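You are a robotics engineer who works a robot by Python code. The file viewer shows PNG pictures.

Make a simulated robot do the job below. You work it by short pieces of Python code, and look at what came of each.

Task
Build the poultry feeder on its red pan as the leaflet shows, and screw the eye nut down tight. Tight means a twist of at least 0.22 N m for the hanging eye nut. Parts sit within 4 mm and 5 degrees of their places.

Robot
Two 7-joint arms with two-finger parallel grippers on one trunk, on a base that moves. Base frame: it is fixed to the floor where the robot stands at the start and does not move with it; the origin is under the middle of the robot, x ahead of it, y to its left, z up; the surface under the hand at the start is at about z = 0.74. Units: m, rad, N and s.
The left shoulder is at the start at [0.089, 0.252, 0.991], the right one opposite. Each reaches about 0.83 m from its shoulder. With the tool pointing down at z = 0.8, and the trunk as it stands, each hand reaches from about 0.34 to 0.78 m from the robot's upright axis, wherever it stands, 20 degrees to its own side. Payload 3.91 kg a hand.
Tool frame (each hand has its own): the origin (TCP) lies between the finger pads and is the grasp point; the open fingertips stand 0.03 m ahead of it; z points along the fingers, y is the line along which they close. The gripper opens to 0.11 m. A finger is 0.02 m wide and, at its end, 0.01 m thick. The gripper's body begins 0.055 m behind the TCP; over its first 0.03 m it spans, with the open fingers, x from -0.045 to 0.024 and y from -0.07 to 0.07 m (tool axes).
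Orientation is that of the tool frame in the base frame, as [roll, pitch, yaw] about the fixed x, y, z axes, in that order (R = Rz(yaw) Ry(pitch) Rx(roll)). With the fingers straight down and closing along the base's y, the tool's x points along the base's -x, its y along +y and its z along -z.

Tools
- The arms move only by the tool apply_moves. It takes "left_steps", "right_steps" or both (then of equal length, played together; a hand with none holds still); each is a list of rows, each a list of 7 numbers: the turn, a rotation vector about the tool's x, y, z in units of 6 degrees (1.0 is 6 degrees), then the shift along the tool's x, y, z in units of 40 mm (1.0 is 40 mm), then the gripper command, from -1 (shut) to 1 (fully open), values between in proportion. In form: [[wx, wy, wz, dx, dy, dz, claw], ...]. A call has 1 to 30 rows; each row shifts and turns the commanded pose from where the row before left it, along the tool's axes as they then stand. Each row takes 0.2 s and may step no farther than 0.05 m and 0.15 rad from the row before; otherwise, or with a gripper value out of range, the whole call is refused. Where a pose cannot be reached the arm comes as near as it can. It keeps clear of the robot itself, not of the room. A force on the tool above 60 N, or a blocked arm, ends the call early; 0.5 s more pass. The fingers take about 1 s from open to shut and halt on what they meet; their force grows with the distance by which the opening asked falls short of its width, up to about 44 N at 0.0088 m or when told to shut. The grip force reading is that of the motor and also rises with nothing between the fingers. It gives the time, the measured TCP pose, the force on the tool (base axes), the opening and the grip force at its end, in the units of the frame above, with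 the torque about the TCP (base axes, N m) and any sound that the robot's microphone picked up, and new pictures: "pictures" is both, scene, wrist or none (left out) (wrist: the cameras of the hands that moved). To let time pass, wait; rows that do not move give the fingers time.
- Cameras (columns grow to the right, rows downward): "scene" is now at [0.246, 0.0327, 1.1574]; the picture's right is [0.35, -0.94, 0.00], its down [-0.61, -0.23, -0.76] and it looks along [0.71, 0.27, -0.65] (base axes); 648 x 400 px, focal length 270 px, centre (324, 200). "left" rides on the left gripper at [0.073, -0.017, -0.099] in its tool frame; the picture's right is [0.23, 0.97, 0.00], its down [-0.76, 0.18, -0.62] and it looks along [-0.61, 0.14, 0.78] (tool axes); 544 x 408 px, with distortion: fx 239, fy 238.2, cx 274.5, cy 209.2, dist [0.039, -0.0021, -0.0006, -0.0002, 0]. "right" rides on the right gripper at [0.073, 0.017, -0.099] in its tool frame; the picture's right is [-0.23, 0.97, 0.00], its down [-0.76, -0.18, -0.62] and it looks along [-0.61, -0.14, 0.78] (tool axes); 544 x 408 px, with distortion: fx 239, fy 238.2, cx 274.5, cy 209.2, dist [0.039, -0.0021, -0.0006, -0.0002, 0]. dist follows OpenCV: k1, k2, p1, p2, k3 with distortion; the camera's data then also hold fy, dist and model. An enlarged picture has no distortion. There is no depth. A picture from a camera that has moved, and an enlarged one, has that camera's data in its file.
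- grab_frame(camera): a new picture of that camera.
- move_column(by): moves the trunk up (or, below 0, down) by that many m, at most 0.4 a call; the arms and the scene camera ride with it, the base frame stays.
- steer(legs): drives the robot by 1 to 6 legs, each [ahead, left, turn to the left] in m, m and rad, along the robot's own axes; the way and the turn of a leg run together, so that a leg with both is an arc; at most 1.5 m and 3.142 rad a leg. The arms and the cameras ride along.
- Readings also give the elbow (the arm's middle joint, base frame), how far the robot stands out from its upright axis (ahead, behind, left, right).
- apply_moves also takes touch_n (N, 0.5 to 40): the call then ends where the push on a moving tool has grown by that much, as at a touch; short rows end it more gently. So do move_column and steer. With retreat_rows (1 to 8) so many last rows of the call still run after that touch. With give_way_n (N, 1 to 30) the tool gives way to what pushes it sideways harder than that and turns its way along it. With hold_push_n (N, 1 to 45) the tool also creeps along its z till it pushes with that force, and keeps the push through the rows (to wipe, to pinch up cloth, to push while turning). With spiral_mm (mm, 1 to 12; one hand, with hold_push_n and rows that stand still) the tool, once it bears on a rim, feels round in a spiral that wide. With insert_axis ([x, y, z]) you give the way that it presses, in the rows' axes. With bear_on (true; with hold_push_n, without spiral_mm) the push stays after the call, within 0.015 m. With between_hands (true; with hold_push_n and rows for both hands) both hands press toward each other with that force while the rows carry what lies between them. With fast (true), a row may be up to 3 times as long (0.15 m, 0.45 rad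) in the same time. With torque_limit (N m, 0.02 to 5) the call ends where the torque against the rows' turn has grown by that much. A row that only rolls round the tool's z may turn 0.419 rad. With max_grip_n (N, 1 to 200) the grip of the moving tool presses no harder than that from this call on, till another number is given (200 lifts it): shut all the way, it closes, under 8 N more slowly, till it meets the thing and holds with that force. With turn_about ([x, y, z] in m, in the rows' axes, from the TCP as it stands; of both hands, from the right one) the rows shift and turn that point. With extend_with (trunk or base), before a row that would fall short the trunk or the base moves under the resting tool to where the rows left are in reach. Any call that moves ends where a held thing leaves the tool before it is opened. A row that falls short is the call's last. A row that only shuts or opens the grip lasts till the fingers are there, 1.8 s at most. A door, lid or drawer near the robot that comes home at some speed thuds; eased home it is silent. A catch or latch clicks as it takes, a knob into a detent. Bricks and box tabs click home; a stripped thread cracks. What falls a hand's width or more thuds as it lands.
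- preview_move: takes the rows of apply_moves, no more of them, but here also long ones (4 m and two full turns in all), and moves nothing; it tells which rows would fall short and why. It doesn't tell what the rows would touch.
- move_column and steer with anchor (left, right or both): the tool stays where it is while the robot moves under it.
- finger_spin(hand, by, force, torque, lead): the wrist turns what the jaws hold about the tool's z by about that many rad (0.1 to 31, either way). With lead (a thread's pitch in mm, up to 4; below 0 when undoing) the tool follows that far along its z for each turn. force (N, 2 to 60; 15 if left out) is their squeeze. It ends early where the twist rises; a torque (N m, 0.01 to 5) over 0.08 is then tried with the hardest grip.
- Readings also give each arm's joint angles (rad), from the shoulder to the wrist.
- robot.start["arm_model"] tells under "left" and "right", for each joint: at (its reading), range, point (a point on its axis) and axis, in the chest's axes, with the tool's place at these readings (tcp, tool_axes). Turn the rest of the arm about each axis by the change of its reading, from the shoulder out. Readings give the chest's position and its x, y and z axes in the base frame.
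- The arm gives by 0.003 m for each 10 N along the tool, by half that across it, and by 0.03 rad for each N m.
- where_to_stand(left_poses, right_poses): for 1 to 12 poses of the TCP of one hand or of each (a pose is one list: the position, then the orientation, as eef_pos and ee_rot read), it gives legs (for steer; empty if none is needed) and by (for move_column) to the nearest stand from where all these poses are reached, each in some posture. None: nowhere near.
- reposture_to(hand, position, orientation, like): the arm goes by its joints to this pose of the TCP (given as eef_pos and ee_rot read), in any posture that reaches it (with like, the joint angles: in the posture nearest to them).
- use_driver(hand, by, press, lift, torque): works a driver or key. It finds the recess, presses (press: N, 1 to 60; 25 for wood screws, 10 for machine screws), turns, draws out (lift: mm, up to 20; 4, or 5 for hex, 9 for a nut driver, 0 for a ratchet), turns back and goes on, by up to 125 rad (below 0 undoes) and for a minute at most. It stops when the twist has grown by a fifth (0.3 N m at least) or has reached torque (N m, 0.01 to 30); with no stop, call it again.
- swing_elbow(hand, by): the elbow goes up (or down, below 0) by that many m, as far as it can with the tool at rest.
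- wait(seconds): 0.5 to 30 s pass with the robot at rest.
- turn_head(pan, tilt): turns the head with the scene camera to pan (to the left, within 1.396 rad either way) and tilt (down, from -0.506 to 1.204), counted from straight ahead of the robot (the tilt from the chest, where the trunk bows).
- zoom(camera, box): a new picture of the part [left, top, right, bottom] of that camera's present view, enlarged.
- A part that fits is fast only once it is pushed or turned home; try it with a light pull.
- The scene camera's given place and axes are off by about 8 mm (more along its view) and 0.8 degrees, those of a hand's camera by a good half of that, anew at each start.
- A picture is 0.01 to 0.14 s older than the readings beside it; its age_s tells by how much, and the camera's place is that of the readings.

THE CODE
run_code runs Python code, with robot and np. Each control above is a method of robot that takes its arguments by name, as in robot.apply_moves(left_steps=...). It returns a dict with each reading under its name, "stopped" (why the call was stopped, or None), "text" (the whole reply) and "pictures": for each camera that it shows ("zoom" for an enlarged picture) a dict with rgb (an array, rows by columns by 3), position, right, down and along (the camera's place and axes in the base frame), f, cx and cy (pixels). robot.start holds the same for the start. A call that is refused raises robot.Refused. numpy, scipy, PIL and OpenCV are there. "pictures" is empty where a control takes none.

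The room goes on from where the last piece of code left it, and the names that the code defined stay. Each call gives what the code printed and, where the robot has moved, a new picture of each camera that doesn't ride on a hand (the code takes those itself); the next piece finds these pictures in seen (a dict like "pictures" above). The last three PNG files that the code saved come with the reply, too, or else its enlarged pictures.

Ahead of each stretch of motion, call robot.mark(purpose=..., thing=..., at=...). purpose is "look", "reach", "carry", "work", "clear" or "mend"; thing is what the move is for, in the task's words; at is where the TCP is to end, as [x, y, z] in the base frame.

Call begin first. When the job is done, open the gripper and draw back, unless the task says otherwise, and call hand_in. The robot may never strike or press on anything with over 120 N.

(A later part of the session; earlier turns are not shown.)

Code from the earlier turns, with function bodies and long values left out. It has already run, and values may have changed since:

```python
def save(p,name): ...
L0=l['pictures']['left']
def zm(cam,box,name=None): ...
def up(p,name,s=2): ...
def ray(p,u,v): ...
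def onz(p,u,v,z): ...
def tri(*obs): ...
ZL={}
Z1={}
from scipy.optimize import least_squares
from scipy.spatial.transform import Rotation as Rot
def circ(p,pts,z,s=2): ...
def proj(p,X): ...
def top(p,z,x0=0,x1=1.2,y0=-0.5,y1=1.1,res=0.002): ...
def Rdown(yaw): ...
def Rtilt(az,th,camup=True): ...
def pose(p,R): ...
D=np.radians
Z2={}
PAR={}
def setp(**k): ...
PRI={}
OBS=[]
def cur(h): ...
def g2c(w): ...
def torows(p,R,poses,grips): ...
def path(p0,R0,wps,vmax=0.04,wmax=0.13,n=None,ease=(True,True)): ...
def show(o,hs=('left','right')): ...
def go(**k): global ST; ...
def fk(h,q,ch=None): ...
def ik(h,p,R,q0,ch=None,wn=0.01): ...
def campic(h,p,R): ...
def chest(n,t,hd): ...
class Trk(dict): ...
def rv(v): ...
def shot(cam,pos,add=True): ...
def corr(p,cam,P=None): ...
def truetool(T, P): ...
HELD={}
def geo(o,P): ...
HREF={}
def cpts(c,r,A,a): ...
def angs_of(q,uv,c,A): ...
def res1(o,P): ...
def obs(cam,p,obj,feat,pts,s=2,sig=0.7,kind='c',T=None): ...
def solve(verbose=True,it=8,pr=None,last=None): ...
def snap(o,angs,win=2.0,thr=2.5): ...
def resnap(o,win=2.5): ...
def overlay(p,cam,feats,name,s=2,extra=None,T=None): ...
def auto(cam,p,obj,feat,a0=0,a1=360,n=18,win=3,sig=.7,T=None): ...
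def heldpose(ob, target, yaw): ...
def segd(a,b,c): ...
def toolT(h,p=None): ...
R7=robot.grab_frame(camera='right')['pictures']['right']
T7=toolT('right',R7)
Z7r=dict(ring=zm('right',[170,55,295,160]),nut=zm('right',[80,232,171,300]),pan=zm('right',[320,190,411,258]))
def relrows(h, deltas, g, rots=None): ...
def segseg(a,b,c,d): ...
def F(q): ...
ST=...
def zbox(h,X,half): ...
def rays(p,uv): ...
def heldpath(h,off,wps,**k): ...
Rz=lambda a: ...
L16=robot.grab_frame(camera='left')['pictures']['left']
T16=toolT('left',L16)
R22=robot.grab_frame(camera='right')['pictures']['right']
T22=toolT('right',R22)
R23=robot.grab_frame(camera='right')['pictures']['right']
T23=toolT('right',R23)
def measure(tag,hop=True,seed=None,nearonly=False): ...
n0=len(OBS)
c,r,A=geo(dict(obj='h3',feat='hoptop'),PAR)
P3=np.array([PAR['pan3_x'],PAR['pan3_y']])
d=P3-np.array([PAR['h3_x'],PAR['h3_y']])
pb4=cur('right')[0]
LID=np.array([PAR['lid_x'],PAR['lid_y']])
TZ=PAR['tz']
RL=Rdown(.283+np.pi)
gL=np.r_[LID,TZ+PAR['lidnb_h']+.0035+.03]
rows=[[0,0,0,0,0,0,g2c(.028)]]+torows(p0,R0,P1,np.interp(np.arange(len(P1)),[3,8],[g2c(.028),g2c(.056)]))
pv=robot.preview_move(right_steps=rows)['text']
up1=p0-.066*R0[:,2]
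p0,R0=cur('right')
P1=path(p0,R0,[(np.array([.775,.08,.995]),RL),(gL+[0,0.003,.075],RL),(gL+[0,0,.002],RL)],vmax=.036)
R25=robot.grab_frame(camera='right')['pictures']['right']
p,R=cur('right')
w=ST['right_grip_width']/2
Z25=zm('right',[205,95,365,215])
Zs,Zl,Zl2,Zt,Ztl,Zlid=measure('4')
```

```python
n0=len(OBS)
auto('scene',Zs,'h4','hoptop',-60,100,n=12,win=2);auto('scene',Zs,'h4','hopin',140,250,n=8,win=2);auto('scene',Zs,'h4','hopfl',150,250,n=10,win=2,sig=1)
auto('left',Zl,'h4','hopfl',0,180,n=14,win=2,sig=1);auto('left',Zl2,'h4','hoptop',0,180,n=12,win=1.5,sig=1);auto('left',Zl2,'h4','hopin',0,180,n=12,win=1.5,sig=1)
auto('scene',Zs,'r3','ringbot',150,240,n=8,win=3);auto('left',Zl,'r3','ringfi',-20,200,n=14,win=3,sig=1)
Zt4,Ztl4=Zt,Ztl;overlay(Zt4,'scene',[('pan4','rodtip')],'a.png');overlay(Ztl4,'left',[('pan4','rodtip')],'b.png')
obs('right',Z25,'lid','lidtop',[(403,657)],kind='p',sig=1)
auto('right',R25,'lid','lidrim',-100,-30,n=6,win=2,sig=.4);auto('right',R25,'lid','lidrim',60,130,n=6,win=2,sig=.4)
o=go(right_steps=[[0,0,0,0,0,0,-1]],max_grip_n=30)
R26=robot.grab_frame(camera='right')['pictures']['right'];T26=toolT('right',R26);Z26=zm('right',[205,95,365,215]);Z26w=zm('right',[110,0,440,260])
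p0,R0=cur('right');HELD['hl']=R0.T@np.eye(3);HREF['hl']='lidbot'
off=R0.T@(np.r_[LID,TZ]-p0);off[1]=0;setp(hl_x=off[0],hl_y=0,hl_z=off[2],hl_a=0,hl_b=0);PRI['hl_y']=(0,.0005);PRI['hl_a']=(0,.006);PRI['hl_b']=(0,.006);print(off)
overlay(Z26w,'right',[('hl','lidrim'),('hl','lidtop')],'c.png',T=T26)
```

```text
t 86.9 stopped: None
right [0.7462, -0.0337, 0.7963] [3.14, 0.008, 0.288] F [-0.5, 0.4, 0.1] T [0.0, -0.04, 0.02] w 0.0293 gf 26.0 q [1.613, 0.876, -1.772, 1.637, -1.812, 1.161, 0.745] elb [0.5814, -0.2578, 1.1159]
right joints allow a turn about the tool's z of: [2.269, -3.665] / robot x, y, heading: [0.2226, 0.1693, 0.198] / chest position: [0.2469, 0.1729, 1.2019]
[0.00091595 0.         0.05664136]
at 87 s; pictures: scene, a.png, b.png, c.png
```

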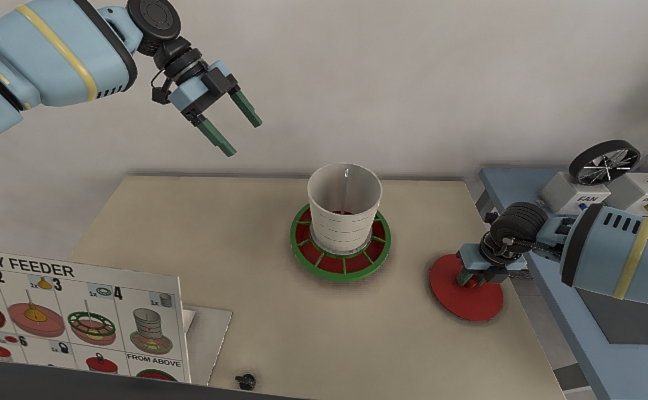

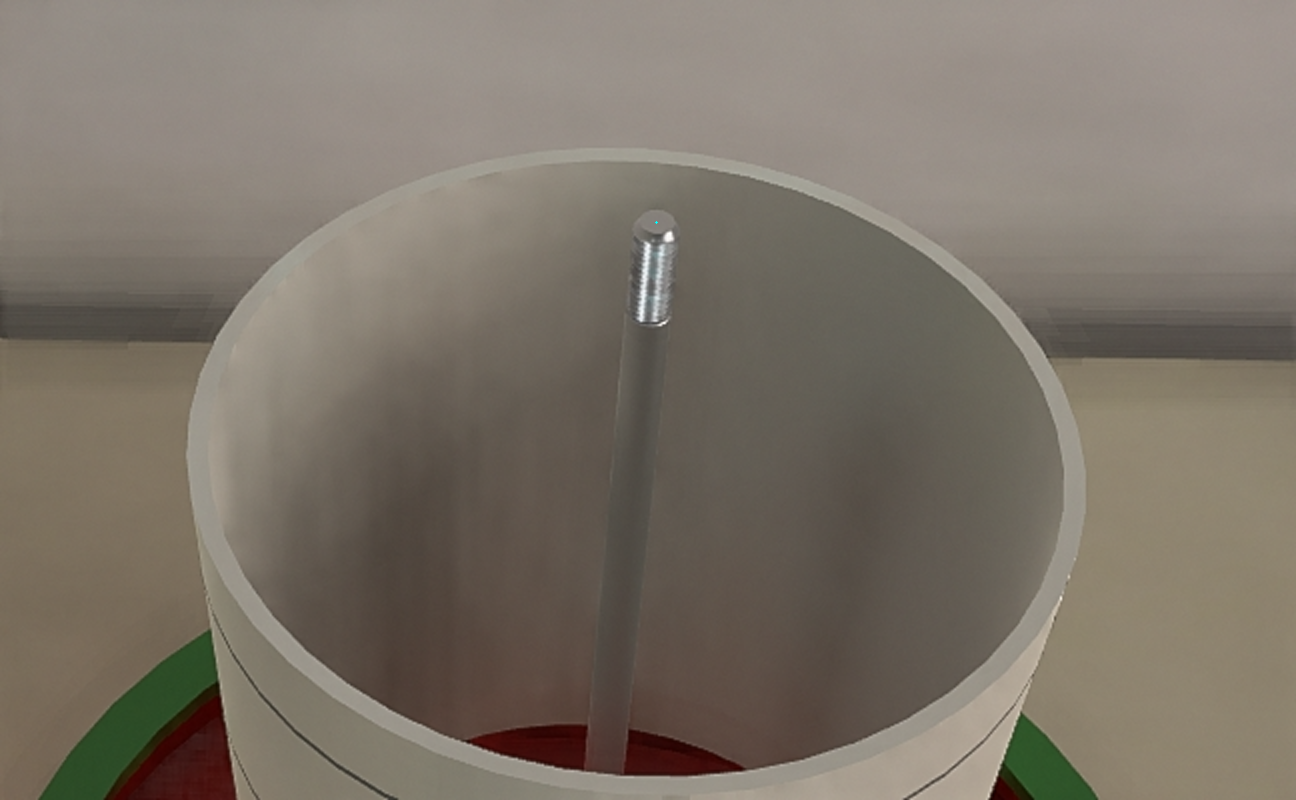

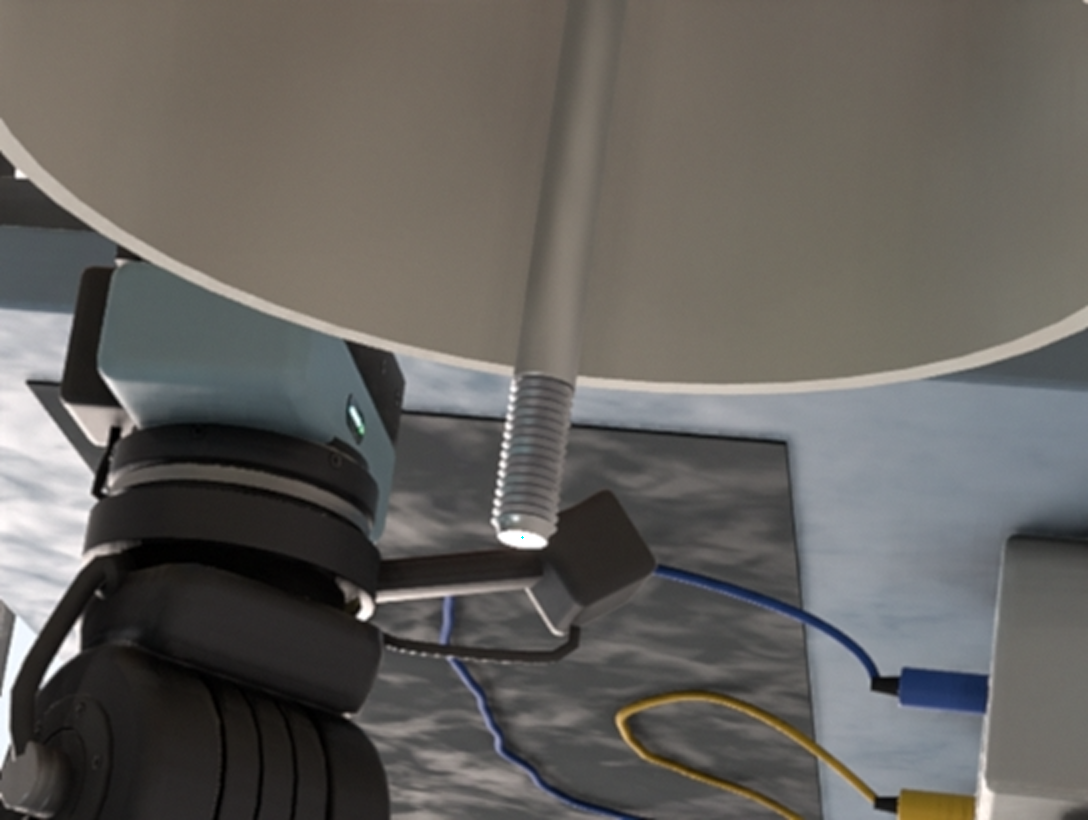

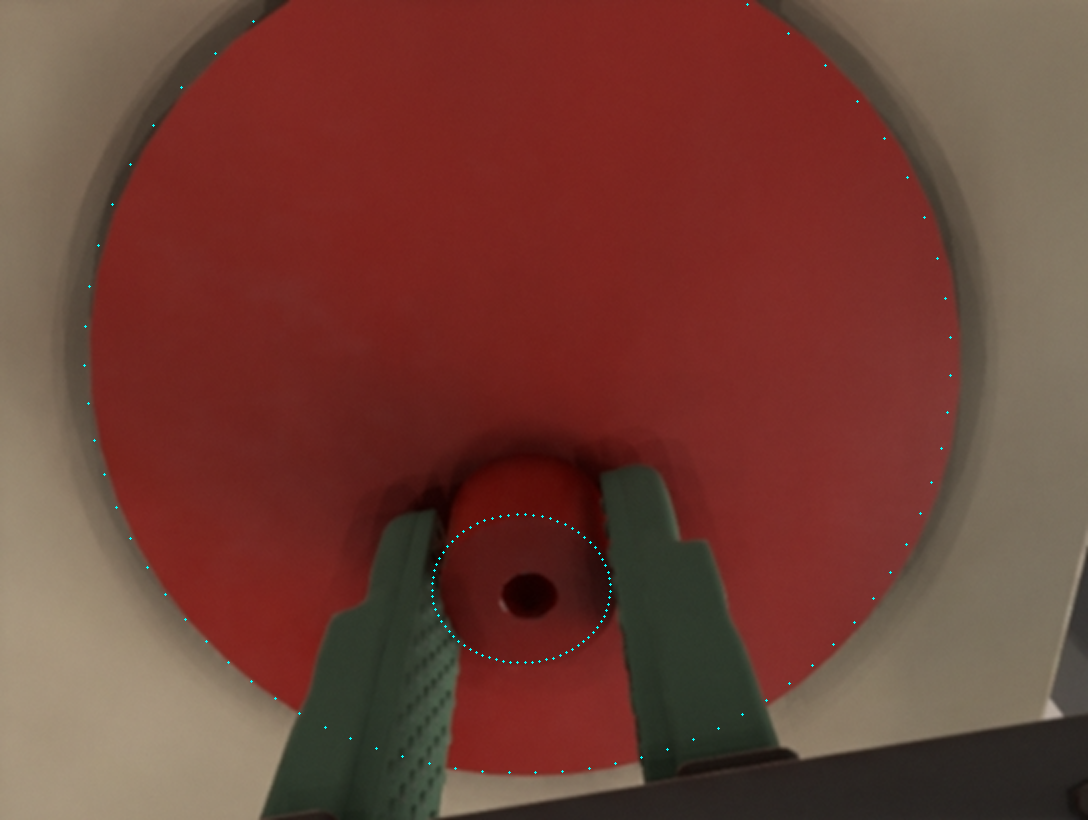

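```python
PRI['hl_y']=(0,.0015);PRI['hc_y']=(0,.001)
obs('scene',Zt4,'pan4','rodtip',[(656,222)],kind='p');obs('left',Ztl4,'pan4','rodtip',[(522.5,538.5)],kind='p')
obs('right',Z26w,'hl','lidtop',[(529,596)],kind='p',T=T26)
auto('right',Z26w,'hl','lidrim',-100,-30,n=6,win=6,T=T26);auto('right',Z26w,'hl','lidrim',60,130,n=6,win=6,T=T26);auto('right',Z26w,'hl','lidrim',185,210,n=4,win=4,T=T26)
sd=solve(pr=('hl_','h4','pan4','right','rodtip'),last=len(OBS)-n0)
assert max(np.sqrt(np.mean(res1(o,PAR)**2))*o['sig'] for o in OBS[n0:])<2.5
ROD=np.array([PAR['pan4_x'],PAR['pan4_y']]);ZT=PAR['tz']+PAR['rodtip_h']
off=np.array([PAR['hl_x'],PAR['hl_y'],PAR['hl_z']]);_,RL2=heldpose('hl',[0,0,0],0)
p0,R0=cur('right');c0=p0+R0@off
P1=heldpath('right',off,[(c0+[0,0.003,.05],R0),(np.array([.757,.065,.97]),RL2),(np.array([.767,.17,1.03]),RL2),(np.r_[ROD+[0,-.012],ZT+.014],RL2),(np.r_[ROD,ZT+.006],RL2)],vmax=.036)
print([(round(float(np.linalg.norm((p+R@off)[:2]-ROD)),3),round(float((p+R@off)[2]),3)) for p,R in P1])
rows=torows(p0,R0,P1,[-1]*len(P1));pv=robot.preview_move(right_steps=rows)['text'];print(len(rows),pv);assert 'every row' in pv
robot.mark(purpose='carry',thing='red lid',at=(np.r_[ROD,.951]-RL2@off).tolist())
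o=go(right_steps=rows)
R27=robot.grab_frame(camera='right')['pictures']['right'];T27=toolT('right',R27)
Z27s=zm('scene',[280,110,420,225]);Z27l=zm('left',[180,130,370,272]);Z27w=zm('right',[110,0,440,260])
overlay(Z27s,'scene',[('hl','lidrim'),('h4','hoptop')],'a.png',T=T27);overlay(Z27l,'left',[('hl','lidrim'),('h4','hoptop'),('hl','lidtop')],'b.png',T=T27);overlay(Z27w,'right',[('hl','lidrim'),('hl','lidtop')],'c.png',T=T27)
c,r,A=geo(dict(obj='hl',feat='lidbot',T=T27),PAR);print(c,A[:,2],ROD,ZT)
```

```text
right0 0.0007(0.4); right1 0.0016(0.4); right2 0.0013(0.6); right3 0.0014(1.1); right4 0.0078(1.2); right5 0.0053(1.5); rodtip_h 0.2717(0.3); h4_x 0.7771(0.6); h4_y 0.2883(0.5); h4_z 0.7986(0.6); pan4_x 0.7777(0.6); pan4_y 0.2884(0.6); hl_x 0.0007(0.4); hl_y 0.0010(0.4); hl_z 0.0560(0.6); hl_a -0.0013(2.8); hl_b 0.0021(3.0)
s/hoptop 0.1 | s/hopin 0.1 | s/hopfl 0.5 | l/hopfl 0.5 | l/hoptop 0.4 | l/hopin 0.2 | s/ringbot 0.2 | l/ringfi 0.1 | r/lidtop 0.2 | r/lidrim 0.1 | r/lidrim 0.0 | s/rodtip 0.1 | l/rodtip 0.0 | r/lidtop 0.0 | r/lidrim 0.1 | r/lidrim 0.1 | r/lidrim 0.1
[(0.324, 0.753), (0.323, 0.78), (0.317, 0.815), (0.306, 0.849), (0.291, 0.881), (0.272, 0.912), (0.251, 0.94), (0.227, 0.967), (0.201, 0.991), (0.172, 1.012), (0.14, 1.027), (0.104, 1.03), (0.069, 1.029), (0.033, 1.027), (0.008, 1.024), (0.0, 1.017)]
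16 every row is in reach
t 90.6 stopped: None
right [0.7763, 0.2908, 1.0759] [3.139, 0.0, 0.284] F [-1.2, -0.7, -0.8] T [0.04, 0.0, 0.01] w 0.0293 gf 25.5 q [2.051, 0.024, -1.553, 1.012, -1.477, 1.658, 0.906] elb [0.6354, 0.0172, 1.2368]
right joints allow a turn about the tool's z of: [2.094, -3.84] / robot x, y, heading: [0.2226, 0.1693, 0.198] / chest position: [0.2478, 0.1743, 1.2023]
[0.77730078 0.2898763  1.01992316] [-5.86553847e-03  1.89126165e-05  9.99982797e-01] [0.77765678 0.28840701] 1.011400664605621
at 91 s; pictures: scene, a.png, b.png, c.png
```

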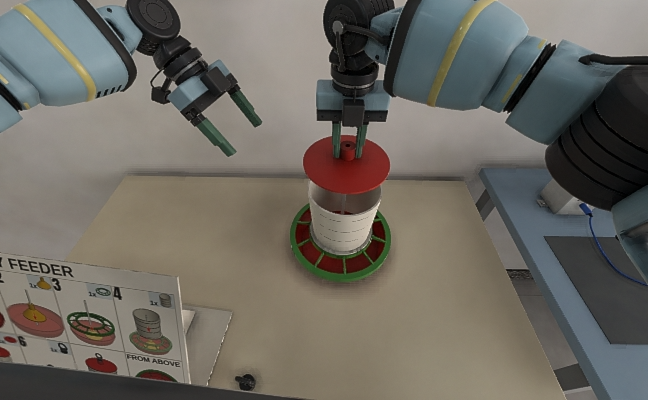

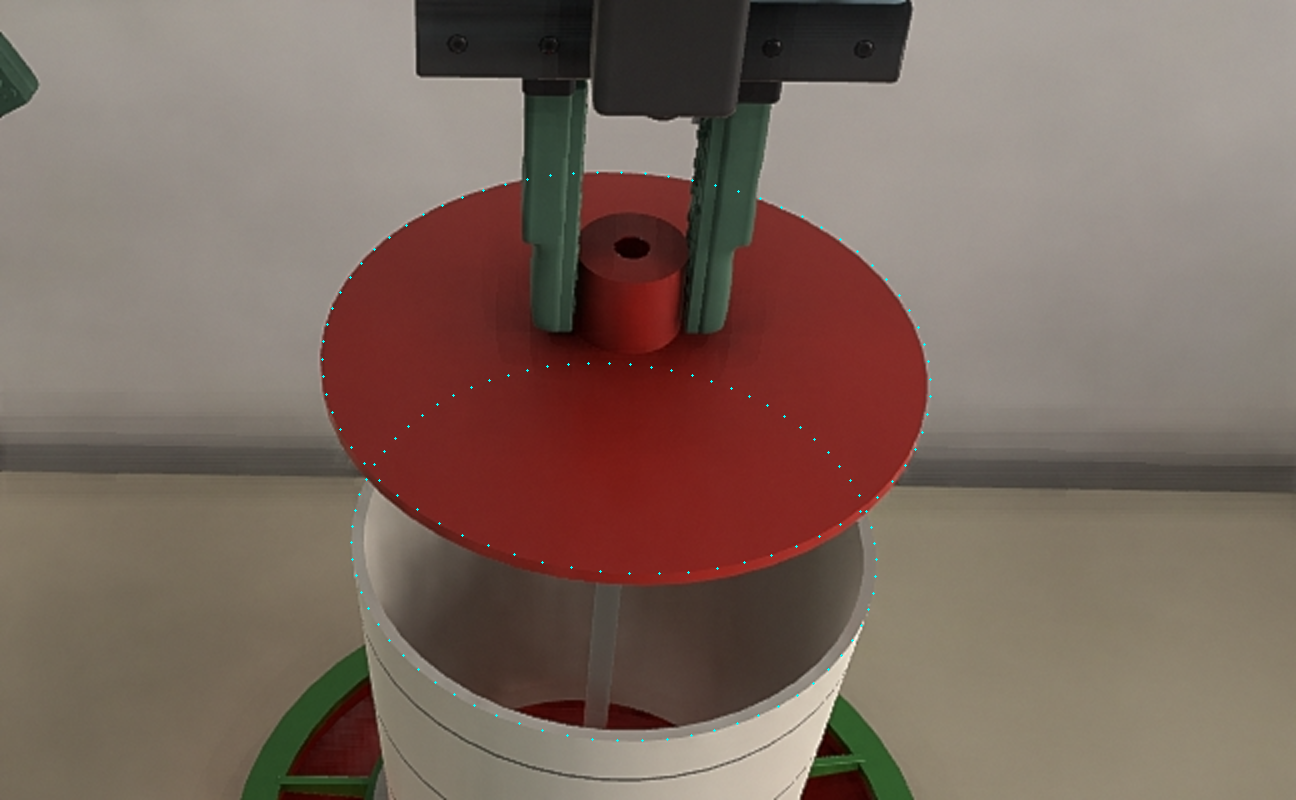

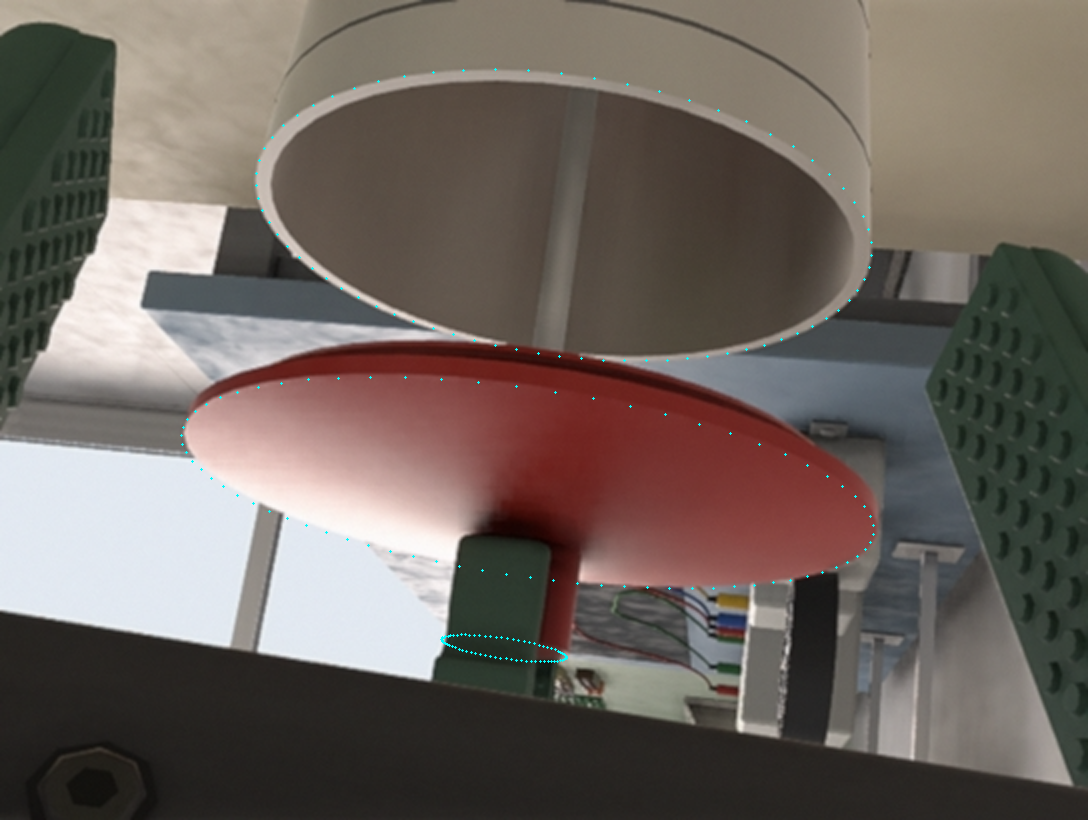

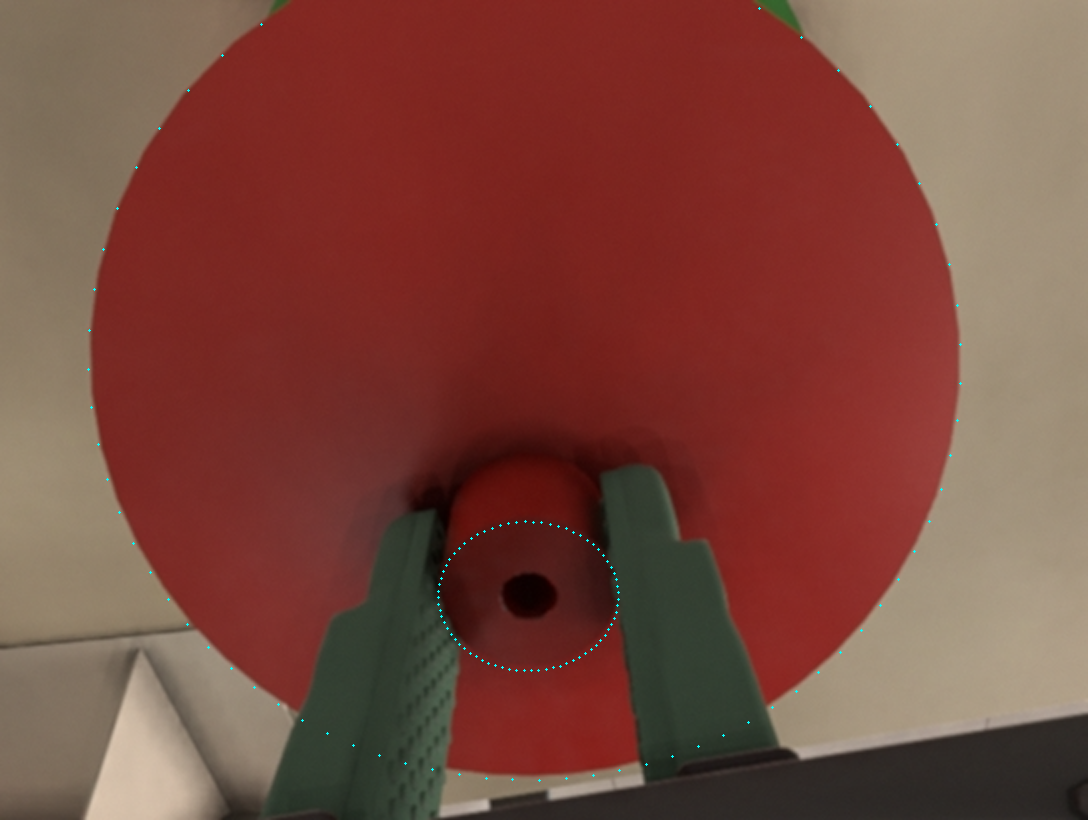

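```python
def Rcam(p):
    R=np.c_[p['right'],p['down'],p['along']];U,_,V=np.linalg.svd(R);return U@V
MOUNT={}
for h,pic in(('left',L0),('right',R0 if isinstance(R0,dict) else robot.start['pictures']['right'])):
    pic=robot.start['pictures'][h];pt=np.array(robot.start[h+'_eef_pos']);Rt=Rot.from_euler('xyz',robot.start[h+'_ee_rot']).as_matrix()
    MOUNT[h]=(Rt.T@(pic['position']-pt),Rt.T@Rcam(pic));print(MOUNT[h][0])
def toolT(h,p=None):
    p=p or robot.grab_frame(camera=h)['pictures'][h]
    R=Rcam(p)@MOUNT[h][1].T
    return (p['position']-R@MOUNT[h][0],R,h,p['position'],False)
for nm,T,p in(('27',T27,R27),('26',T26,R26),('23',T23,R23),('22',T22,R22),('16',T16,L16),('7',T7,R7)):
    Tn=toolT(T[2],p);print(nm,(Tn[0]-T[0]).round(4),Rot.from_matrix(Tn[1]@T[1].T).as_rotvec().round(4))
    for o in OBS:
        if o.get('T') is T:o['T']=Tn
T27=toolT('right',R27)
n0=len(OBS)
auto('scene',Z27s,'hl','lidrim',35,110,n=8,win=2.5,T=T27);auto('scene',Z27s,'hl','lidrim',-80,-10,n=8,win=2.5,T=T27);obs('scene',Z27s,'hl','lidtop',[(632,247)],kind='p',T=T27)
auto('scene',Z27s,'h4','hopin',130,260,n=10,win=2);auto('scene',Z27s,'h4','hoptop',85,120,n=4,win=2)
auto('left',Z27l,'h4','hoptop',0,200,n=12,win=1.5,sig=1);auto('left',Z27l,'h4','hopin',0,200,n=12,win=1.5,sig=1)
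auto('left',Z27l,'hl','lidrim',110,185,n=10,win=2.5,T=T27,sig=1);auto('left',Z27l,'hl','lidrim',-50,0,n=6,win=2.5,T=T27,sig=1)
auto('right',Z27w,'hl','lidrim',-100,-30,n=6,win=4,T=T27);auto('right',Z27w,'hl','lidrim',60,130,n=6,win=4,T=T27)
sd=solve(pr=('hl_','h4','pan4'),last=len(OBS)-n0)
ROD=np.array([PAR['pan4_x'],PAR['pan4_y']]);c,r,A=geo(dict(obj='hl',feat='lidnb',T=T27),PAR);print(c,A[:,2],ROD,c[:2]-ROD,T27[0],P1[-1][0])
overlay(Z27l,'left',[('hl','lidrim'),('h4','hoptop'),('hl','lidtop')],'b.png',T=T27)
```

```text
[ 0.07222529 -0.01622634 -0.09923746]
[ 0.07450857  0.01911352 -0.09721423]
27 [-0.0011  0.0002  0.001 ] [-0.     -0.0022  0.0034]
26 [-0.0015  0.0002  0.002 ] [-0.0004 -0.0006  0.0006]
23 [-0.0009  0.0016  0.001 ] [0.0015 0.0005 0.0023]
22 [-0.0031  0.0005  0.0013] [ 0.0025 -0.0014  0.0003]
16 [-0.0007  0.0024 -0.0018] [ 0.0001 -0.0012  0.0008]
7 [-0.0003 -0.002  -0.0004] [ 0.     -0.0019 -0.0001]
h4_x 0.7771(0.5); h4_y 0.2881(0.5); h4_z 0.7985(0.6); pan4_x 0.7777(0.5); pan4_y 0.2883(0.5); hl_x 0.0021(0.4); hl_y 0.0014(0.4); hl_z 0.0580(0.6); hl_a -0.0011(2.3); hl_b 0.0026(2.4)
s/lidrim 0.1 | s/lidrim 0.1 | s/lidtop 0.2 | s/hopin 0.1 | s/hoptop 0.1 | l/hoptop 0.1 | l/hopin 0.2 | l/lidrim 0.1 | l/lidrim 0.3 | r/lidrim 0.2 | r/lidrim 0.2
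[0.77787934 0.29047919 1.04258492] [-7.99416562e-03 -9.86025726e-04  9.99967560e-01] [0.7776903  0.28830747] [0.00018904 0.00217172] [0.77521577 0.29096204 1.07686752] [0.77698067 0.28932695 1.07338242]
at 91 s; pictures: b.png
```

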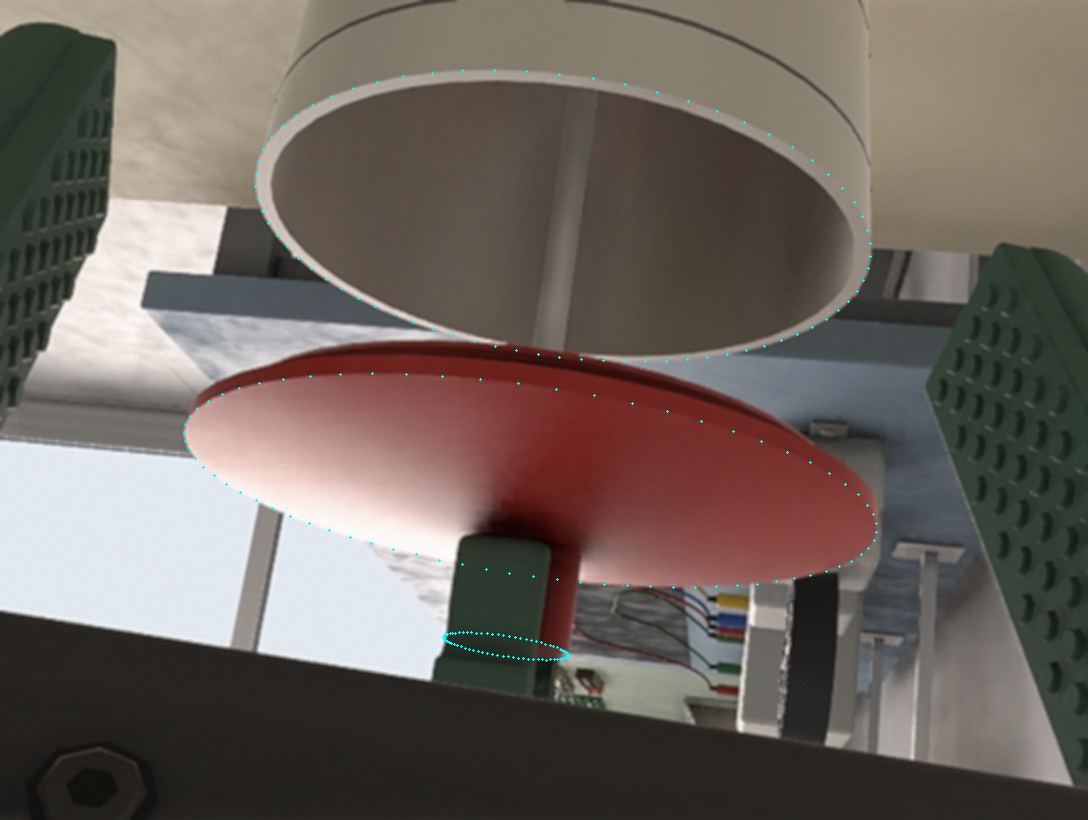

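```python
d=ROD-c[:2]
dl=[[*(d*.6),-.001],[*d,-.003],[*d,-.005]];rots=[np.array([0,.006,0])*f for f in(.6,1,1)]
dl=[np.array(x)+np.array([.006*.035*f,0,0]) for x,f in zip(dl,(.6,1,1))]
o=go(right_steps=relrows('right',dl,-1,rots),touch_n=4)
def lidmeas(show_=True):
    n0=len(OBS);T=toolT('right')
    Zs=zm('scene',[280,115,420,230]);Zl=zm('left',[180,125,370,267])
    auto('scene',Zs,'h4','hopin',140,250,n=10,win=3);auto('left',Zl,'h4','hoptop',20,160,n=12,win=1.8,sig=1)
    auto('scene',Zs,'hl','lidrim',35,110,n=8,win=5,T=T);auto('scene',Zs,'hl','lidrim',-80,-10,n=8,win=5,T=T)
    solve(False)
    auto('left',Zl,'hl','lidrim',110,185,n=10,win=3,T=T,sig=1);auto('left',Zl,'hl','lidrim',-50,0,n=6,win=3,T=T,sig=1)
    solve(pr=('pan4',),last=len(OBS)-n0)
    ROD=np.array([PAR['pan4_x'],PAR['pan4_y']]);c,r,A=geo(dict(obj='hl',feat='lidnb',T=T),PAR);print(c,A[:,2],'off',c[:2]-ROD)
    overlay(Zs,'scene',[('hl','lidrim'),('h4','hoptop'),('hl','lidtop')],'a.png',T=T);overlay(Zl,'left',[('hl','lidrim'),('h4','hoptop')],'b.png',T=T)
    return c,ROD
c,ROD=lidmeas()
```

```text
t 91.7 stopped: None
right [0.7777, 0.2876, 1.0708] [3.14, 0.008, 0.286] F [0.2, 0.0, -1.6] T [0.0, 0.03, 0.01] w 0.0293 gf 26.3 q [2.042, 0.033, -1.555, 1.021, -1.475, 1.655, 0.904] elb [0.6363, 0.0139, 1.234]
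right joints allow a turn about the tool's z of: [2.094, -3.84] / robot x, y, heading: [0.2226, 0.1693, 0.198] / chest position: [0.2477, 0.1743, 1.2023]
pan4_x 0.7779(0.5); pan4_y 0.2885(0.5)
s/hopin 0.1 | l/hoptop 0.1 | s/lidrim 0.1 | s/lidrim 0.1 | l/lidrim 0.1 | l/lidrim 1.0
[0.7776525  0.28764109 1.03667632] [0.00256853 0.00350858 0.99999055] off [-0.00020393 -0.00085649]
at 92 s; pictures: scene, a.png, b.png
```

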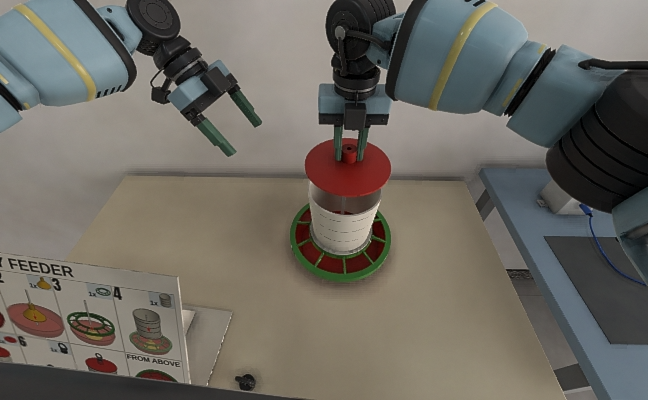

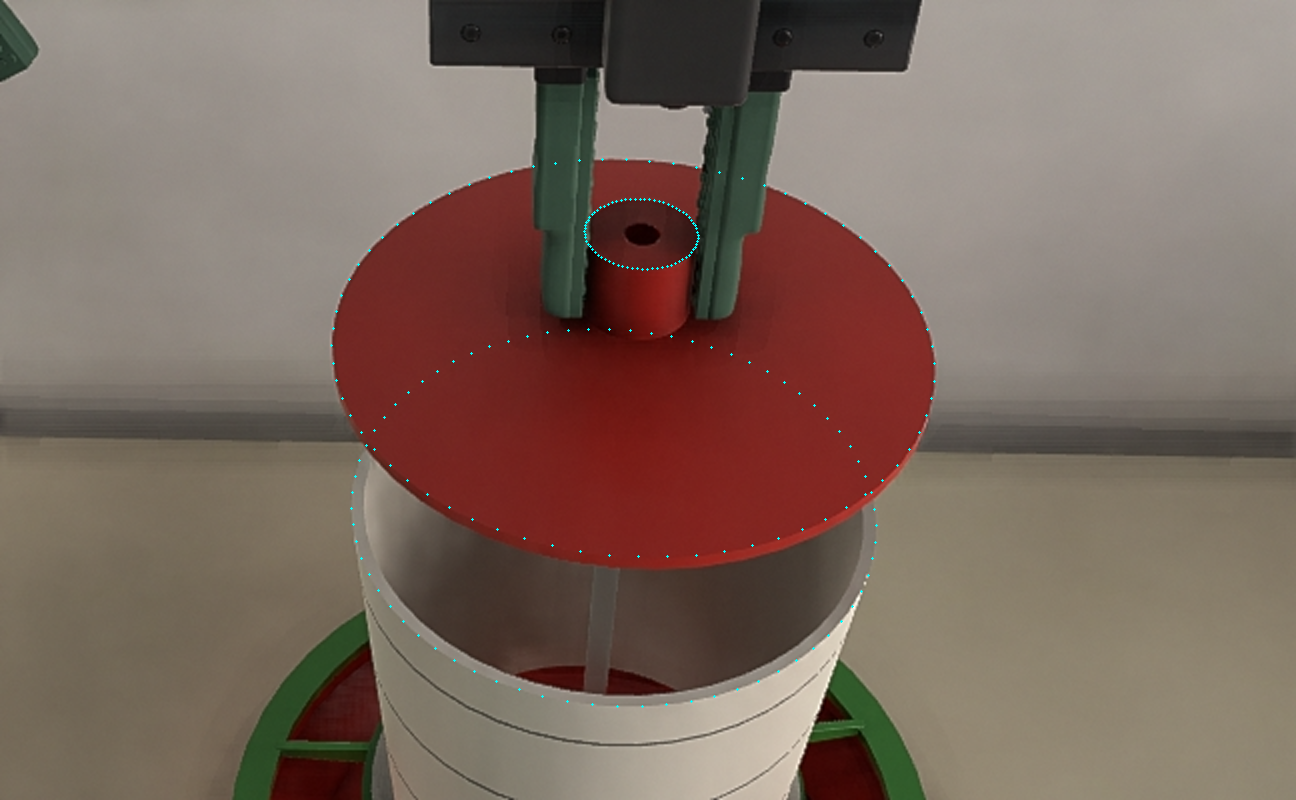

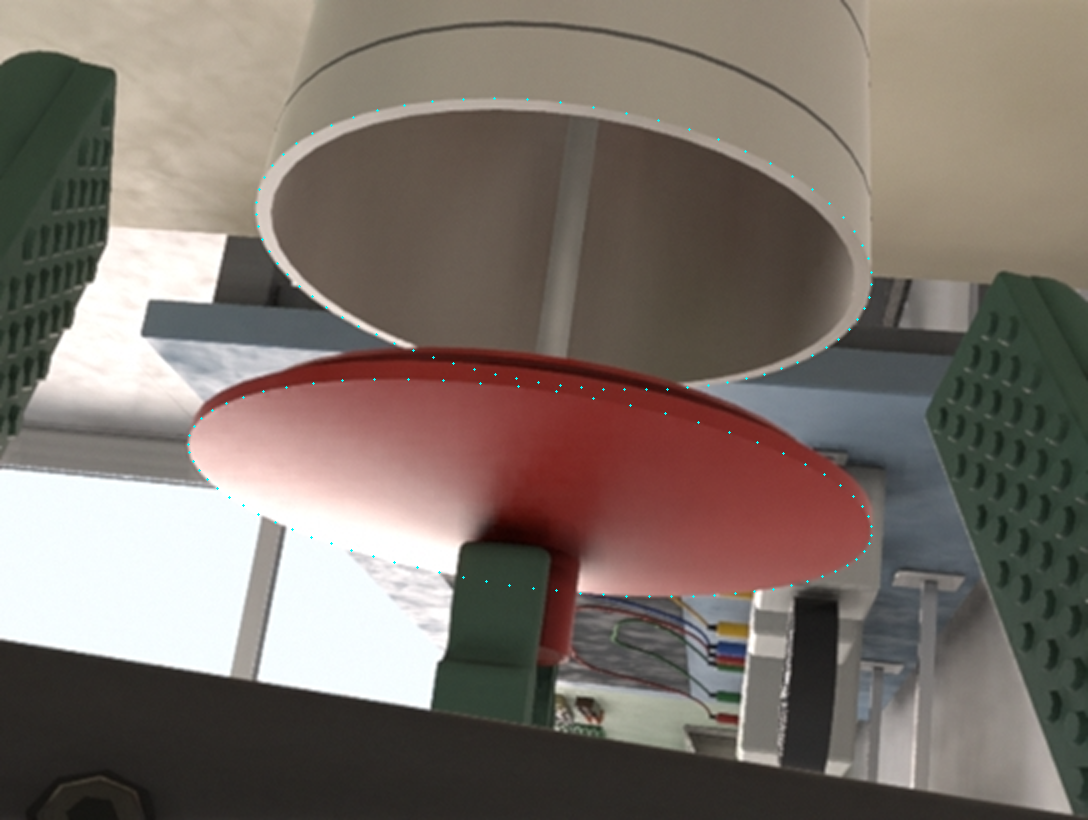

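```python
zs=np.r_[-.001,np.linspace(-.003,-.067,29)]
dl=[[*(np.array([0.0001,.0006])*min(1,(i+1)/2)),z] for i,z in enumerate(zs)]
o=go(right_steps=relrows('right',dl,-1),touch_n=5)
T28=toolT('right');c,r,A=geo(dict(obj='hl',feat='lidbot',T=T28),PAR);print(c,A[:,2])
Z28s=zm('scene',[280,135,420,250]);Z28l=zm('left',[180,100,370,242]);Z28r=zm('right',[205,115,345,220])
overlay(Z28s,'scene',[('hl','lidrim'),('h4','hopfl')],'a.png',T=T28);overlay(Z28l,'left',[('hl','lidrim'),('h4','hoptop')],'b.png',T=T28);up(Z28r,'c.png')
```

```text
t 98.2 stopped: stopped in row 30 (right hand): the force on the tool changed by as much as was asked; the commanded pose now lies on the row's line, as far along as the tool got
right [0.7758, 0.2885, 1.0097] [3.14, 0.008, 0.288] F [0.7, -0.3, 0.4] T [-0.07, 0.08, 0.02] w 0.0293 gf 26.1 q [1.95, 0.042, -1.6, 1.052, -1.531, 1.564, 0.922] elb [0.6398, 0.01, 1.2]
right joints allow a turn about the tool's z of: [2.094, -3.84] / robot x, y, heading: [0.2226, 0.1693, 0.198] / chest position: [0.2477, 0.1743, 1.2022] / stopped in row 30 (right hand): the force on the tool changed by as much as was asked; the commanded pose now lies on the row's line, as far along as the tool got
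[0.7767405  0.28739861 0.95210965] [0.00168416 0.00122798 0.99999783]
at 98 s; pictures: scene, a.png, b.png, c.png
```

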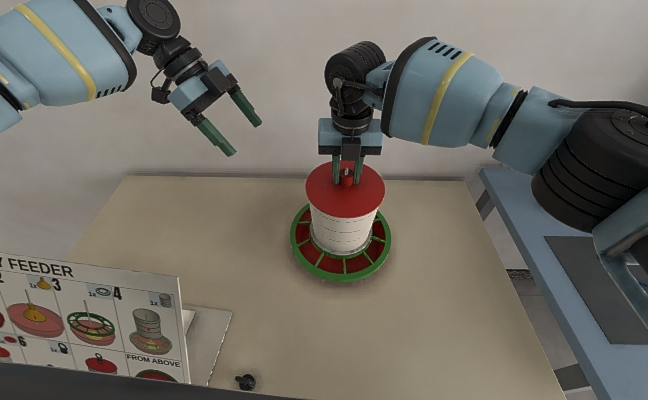

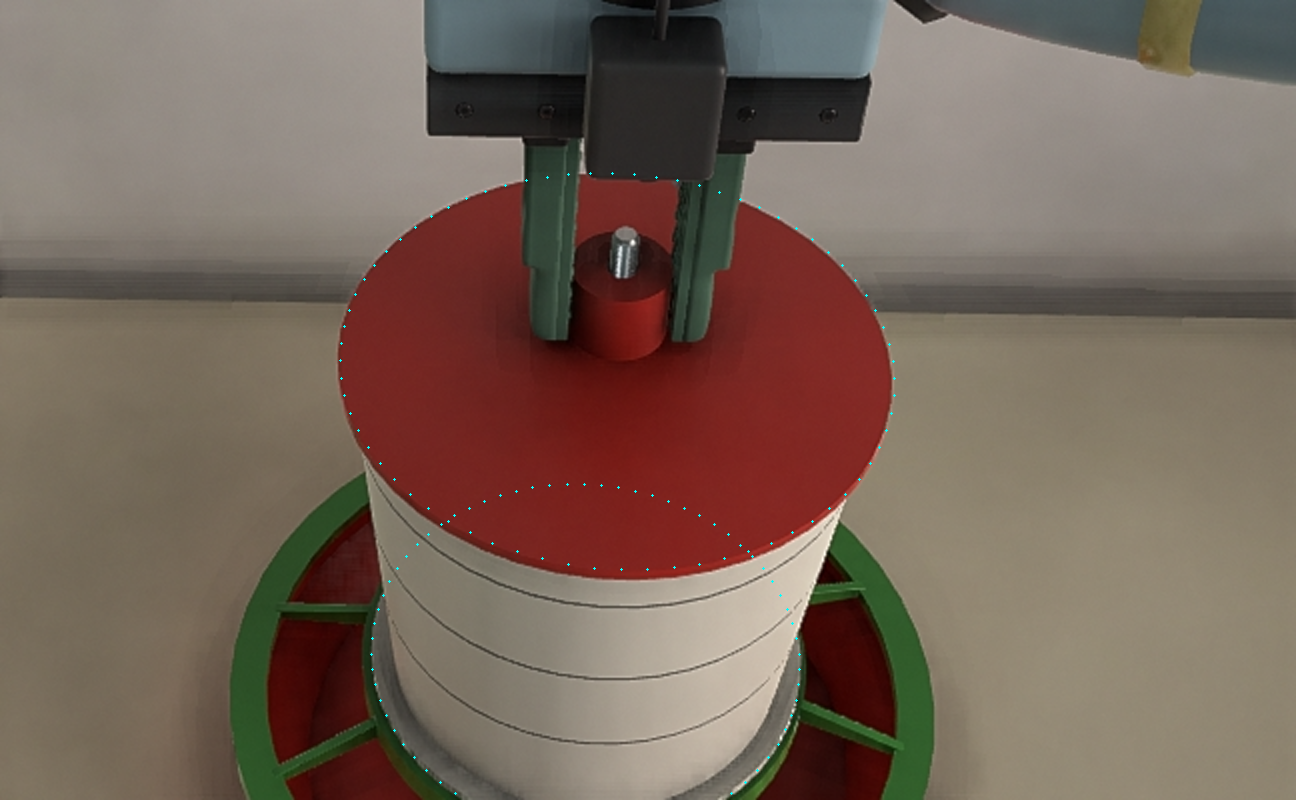

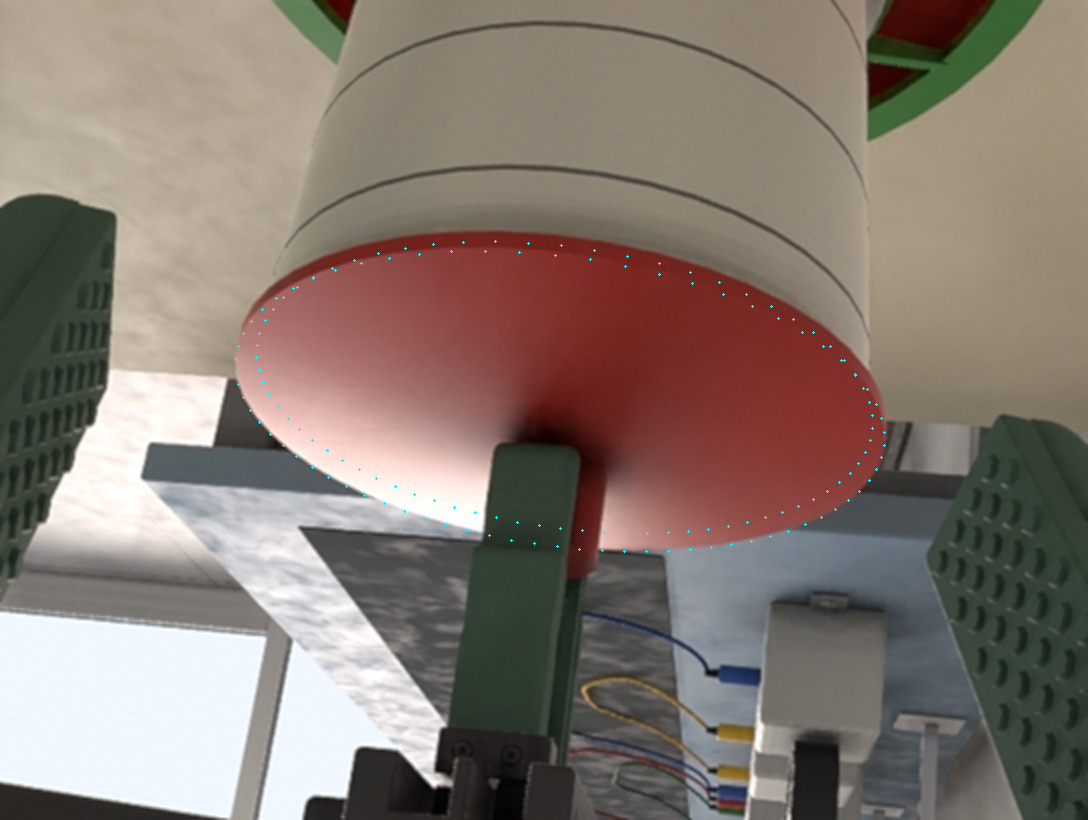

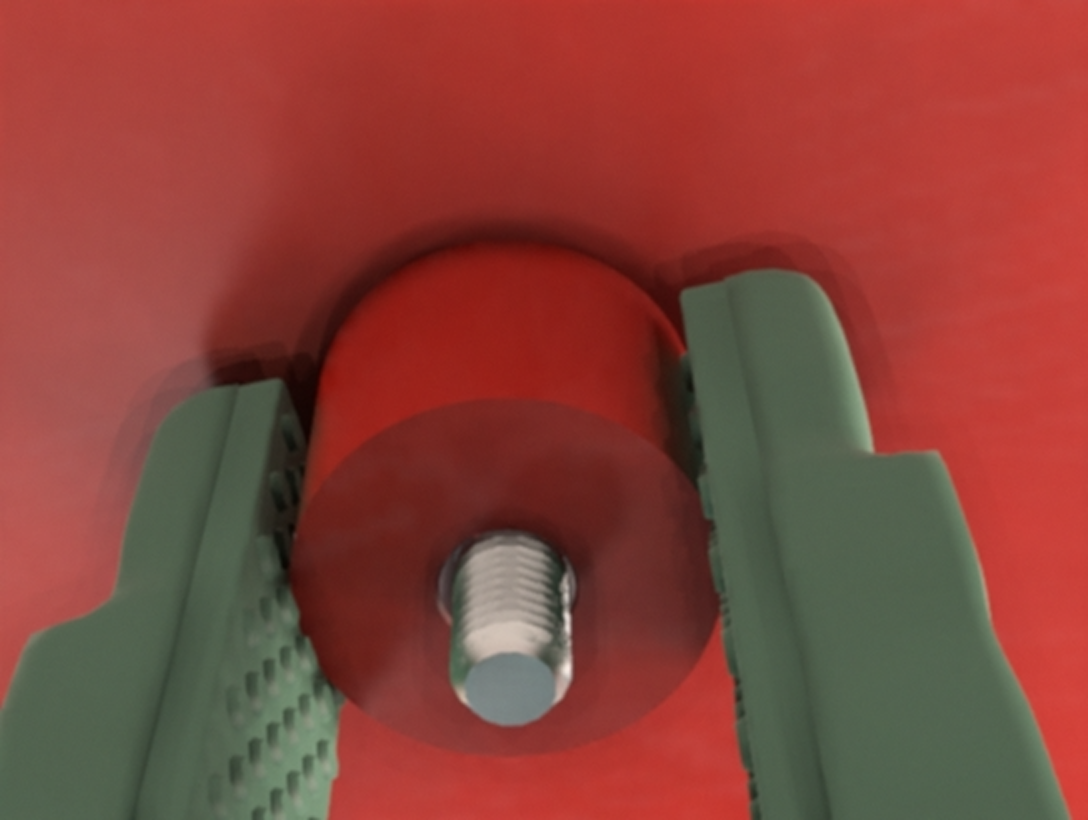

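```python
Zn=zm('scene',[191,333,299,400])
views=[('left',ZL['nut'],[(321,400),(350,455),(420,490),(520,517),(610,526),(690,510),(713,465),(690,428),(360,356)]),
('scene',Z1['nut'],[(558,315),(572,273),(612,262),(650,283),(690,330),(718,385),(731,438),(718,485),(567,370),(606,314),(640,350),(672,392),(681,440),(607,345)]),
('scene',Z2['nut'],[(526,335),(560,306),(600,299),(650,307),(700,324),(740,355),(753,385),(540,366),(580,392),(580,339),(630,342),(680,357)]),
('right',Z7r['nut'],[(348,403),(360,348),(400,301),(455,290),(505,315),(360,460),(400,510),(450,533),(403,395),(412,348),(445,335),(415,445),(445,482)])]
NUT=np.array([PAR['nut_x'],PAR['nut_y']]);TZ=PAR['tz']
def Fn(x):
    a,h,Rm,rt=x;th=np.linspace(0,2*np.pi,360);C=np.r_[NUT,TZ+h]+Rm*(np.cos(th)[:,None]*[np.cos(a),np.sin(a),0]+np.sin(th)[:,None]*[0,0,1.]);out=[]
    for cam,p,pts in views:
        q=corr(p,cam);d=rays(q,np.array(pts)/2);d/=np.linalg.norm(d,axis=1)[:,None]
        for di in d: out.append(np.linalg.norm(np.cross(C-q['position'],di),axis=1).min()-rt)
    return np.array(out)*1e3
r=least_squares(Fn,[D(85),.032,.016,.0035],loss='soft_l1',f_scale=.3,x_scale=[.1,.001,.001,.001]);print(np.degrees(r.x[0]),r.x[1:],np.abs(r.fun).mean(),NUT)
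aN,hN,RN,rN=r.x
th=np.linspace(0,2*np.pi,40);C=np.r_[NUT,TZ+hN]+RN*(np.cos(th)[:,None]*[np.cos(aN),np.sin(aN),0]+np.sin(th)[:,None]*[0,0,1.])
overlay(Zn,'scene',[('nut','nuttop'),('nut','nutbot')],'a.png',extra=C)
Rn=Rdown(aN)  # camera on the side away from the leaflet
gN=np.r_[NUT,TZ+.0168+.002+.03]
p0,R0=cur('right');q=np.array(ST['right_joint angles'])
y0=np.arctan2(-R0[1,0],-R0[0,0]);print(np.degrees(y0))
tot=np.mod(aN-y0,2*np.pi);print(np.degrees(tot))
Wp=[(p0+[0,0,.05],Rdown(y0)),(np.array([.70,.29,1.065]),Rdown(y0+tot*.33)),(np.array([.60,.30,1.03]),Rdown(y0+tot*.66)),(np.array([.50,.33,.95]),Rdown(y0+tot*.93)),(gN+[0,0,.07],Rn)]
PN=path(p0,R0,Wp,vmax=.04,wmax=.145);print(len(PN))
print(robot.preview_move(right_steps=torows(p0,R0,PN[1::2]+[(gN+[0,0,.07],Rn),(gN,Rn)],[0]*(len(PN[1::2])+2)))['text'])
for p,R in PN[::3]+[(gN,Rn)]:
    q,e1,e2=ik('right',p,R,q);pts=fk('right',q)[2];print(p.round(3),q.round(2),round(e1,4),pts[3].round(2),'cam',(p+R@[.085,.017,-.099]).round(2))
```

```text
92.53932586706318 [0.03082851 0.01705712 0.00373134] 0.2890787958643972 [0.41297119 0.37452205]
-163.4988155002323
256.0381413672955
36
every row is in reach
[0.776 0.288 1.023] [ 1.97  0.04 -1.59  1.05 -1.52  1.58  0.92] 0.0 [0.64 0.01 1.21] cam [0.86 0.3  1.12]
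[0.772 0.289 1.062] [ 2.02  0.04 -1.55  1.06 -1.49  1.64  0.67] 0.0 [0.64 0.01 1.23] cam [0.85 0.32 1.16]
[0.752 0.289 1.064] [ 2.02  0.07 -1.54  1.17 -1.49  1.64  0.33] 0.0 [0.64 0.   1.23] cam [0.81 0.35 1.16]
[0.724 0.289 1.065] [ 2.02  0.1  -1.53  1.3  -1.49  1.65  0.01] 0.0 [ 0.64 -0.01  1.23] cam [0.76 0.37 1.16]
[0.697 0.29  1.065] [ 2.02  0.12 -1.51  1.41 -1.49  1.65 -0.32] 0.0 [ 0.64 -0.01  1.23] cam [0.69 0.38 1.16]
[0.67  0.292 1.06 ] [ 2.    0.12 -1.51  1.5  -1.5   1.65 -0.66] 0.0 [ 0.64 -0.01  1.22] cam [0.63 0.37 1.16]
[0.641 0.295 1.049] [ 1.98  0.12 -1.51  1.6  -1.51  1.64 -0.99] 0.0 [ 0.64 -0.01  1.22] cam [0.57 0.35 1.15]
[0.611 0.298 1.035] [ 1.96  0.1  -1.52  1.68 -1.53  1.62 -1.32] 0.0 [ 0.64 -0.01  1.21] cam [0.53 0.32 1.13]
[0.58  0.304 1.019] [ 1.93  0.08 -1.54  1.75 -1.56  1.6  -1.64] 0.0 [0.64 0.   1.2 ] cam [0.49 0.29 1.12]
[0.549 0.313 0.994] [ 1.9   0.03 -1.58  1.79 -1.6   1.57 -1.98] 0.0 [0.64 0.02 1.19] cam [0.48 0.26 1.09]
[0.509 0.327 0.958] [ 1.85 -0.06 -1.65  1.81 -1.66  1.51 -2.3 ] 0.0 [0.63 0.04 1.17] cam [0.46 0.25 1.06]
[0.438 0.361 0.885] [ 1.74 -0.25 -1.81  1.72 -1.78  1.41 -2.47] 0.0 [0.6  0.1  1.13] cam [0.42 0.28 0.98]
[0.413 0.375 0.788] [ 1.56 -0.35 -1.99  1.53 -1.91  1.28 -2.55] 0.0 [0.56 0.12 1.08] cam [0.4  0.29 0.89]
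at 98 s; pictures: scene, a.png
```

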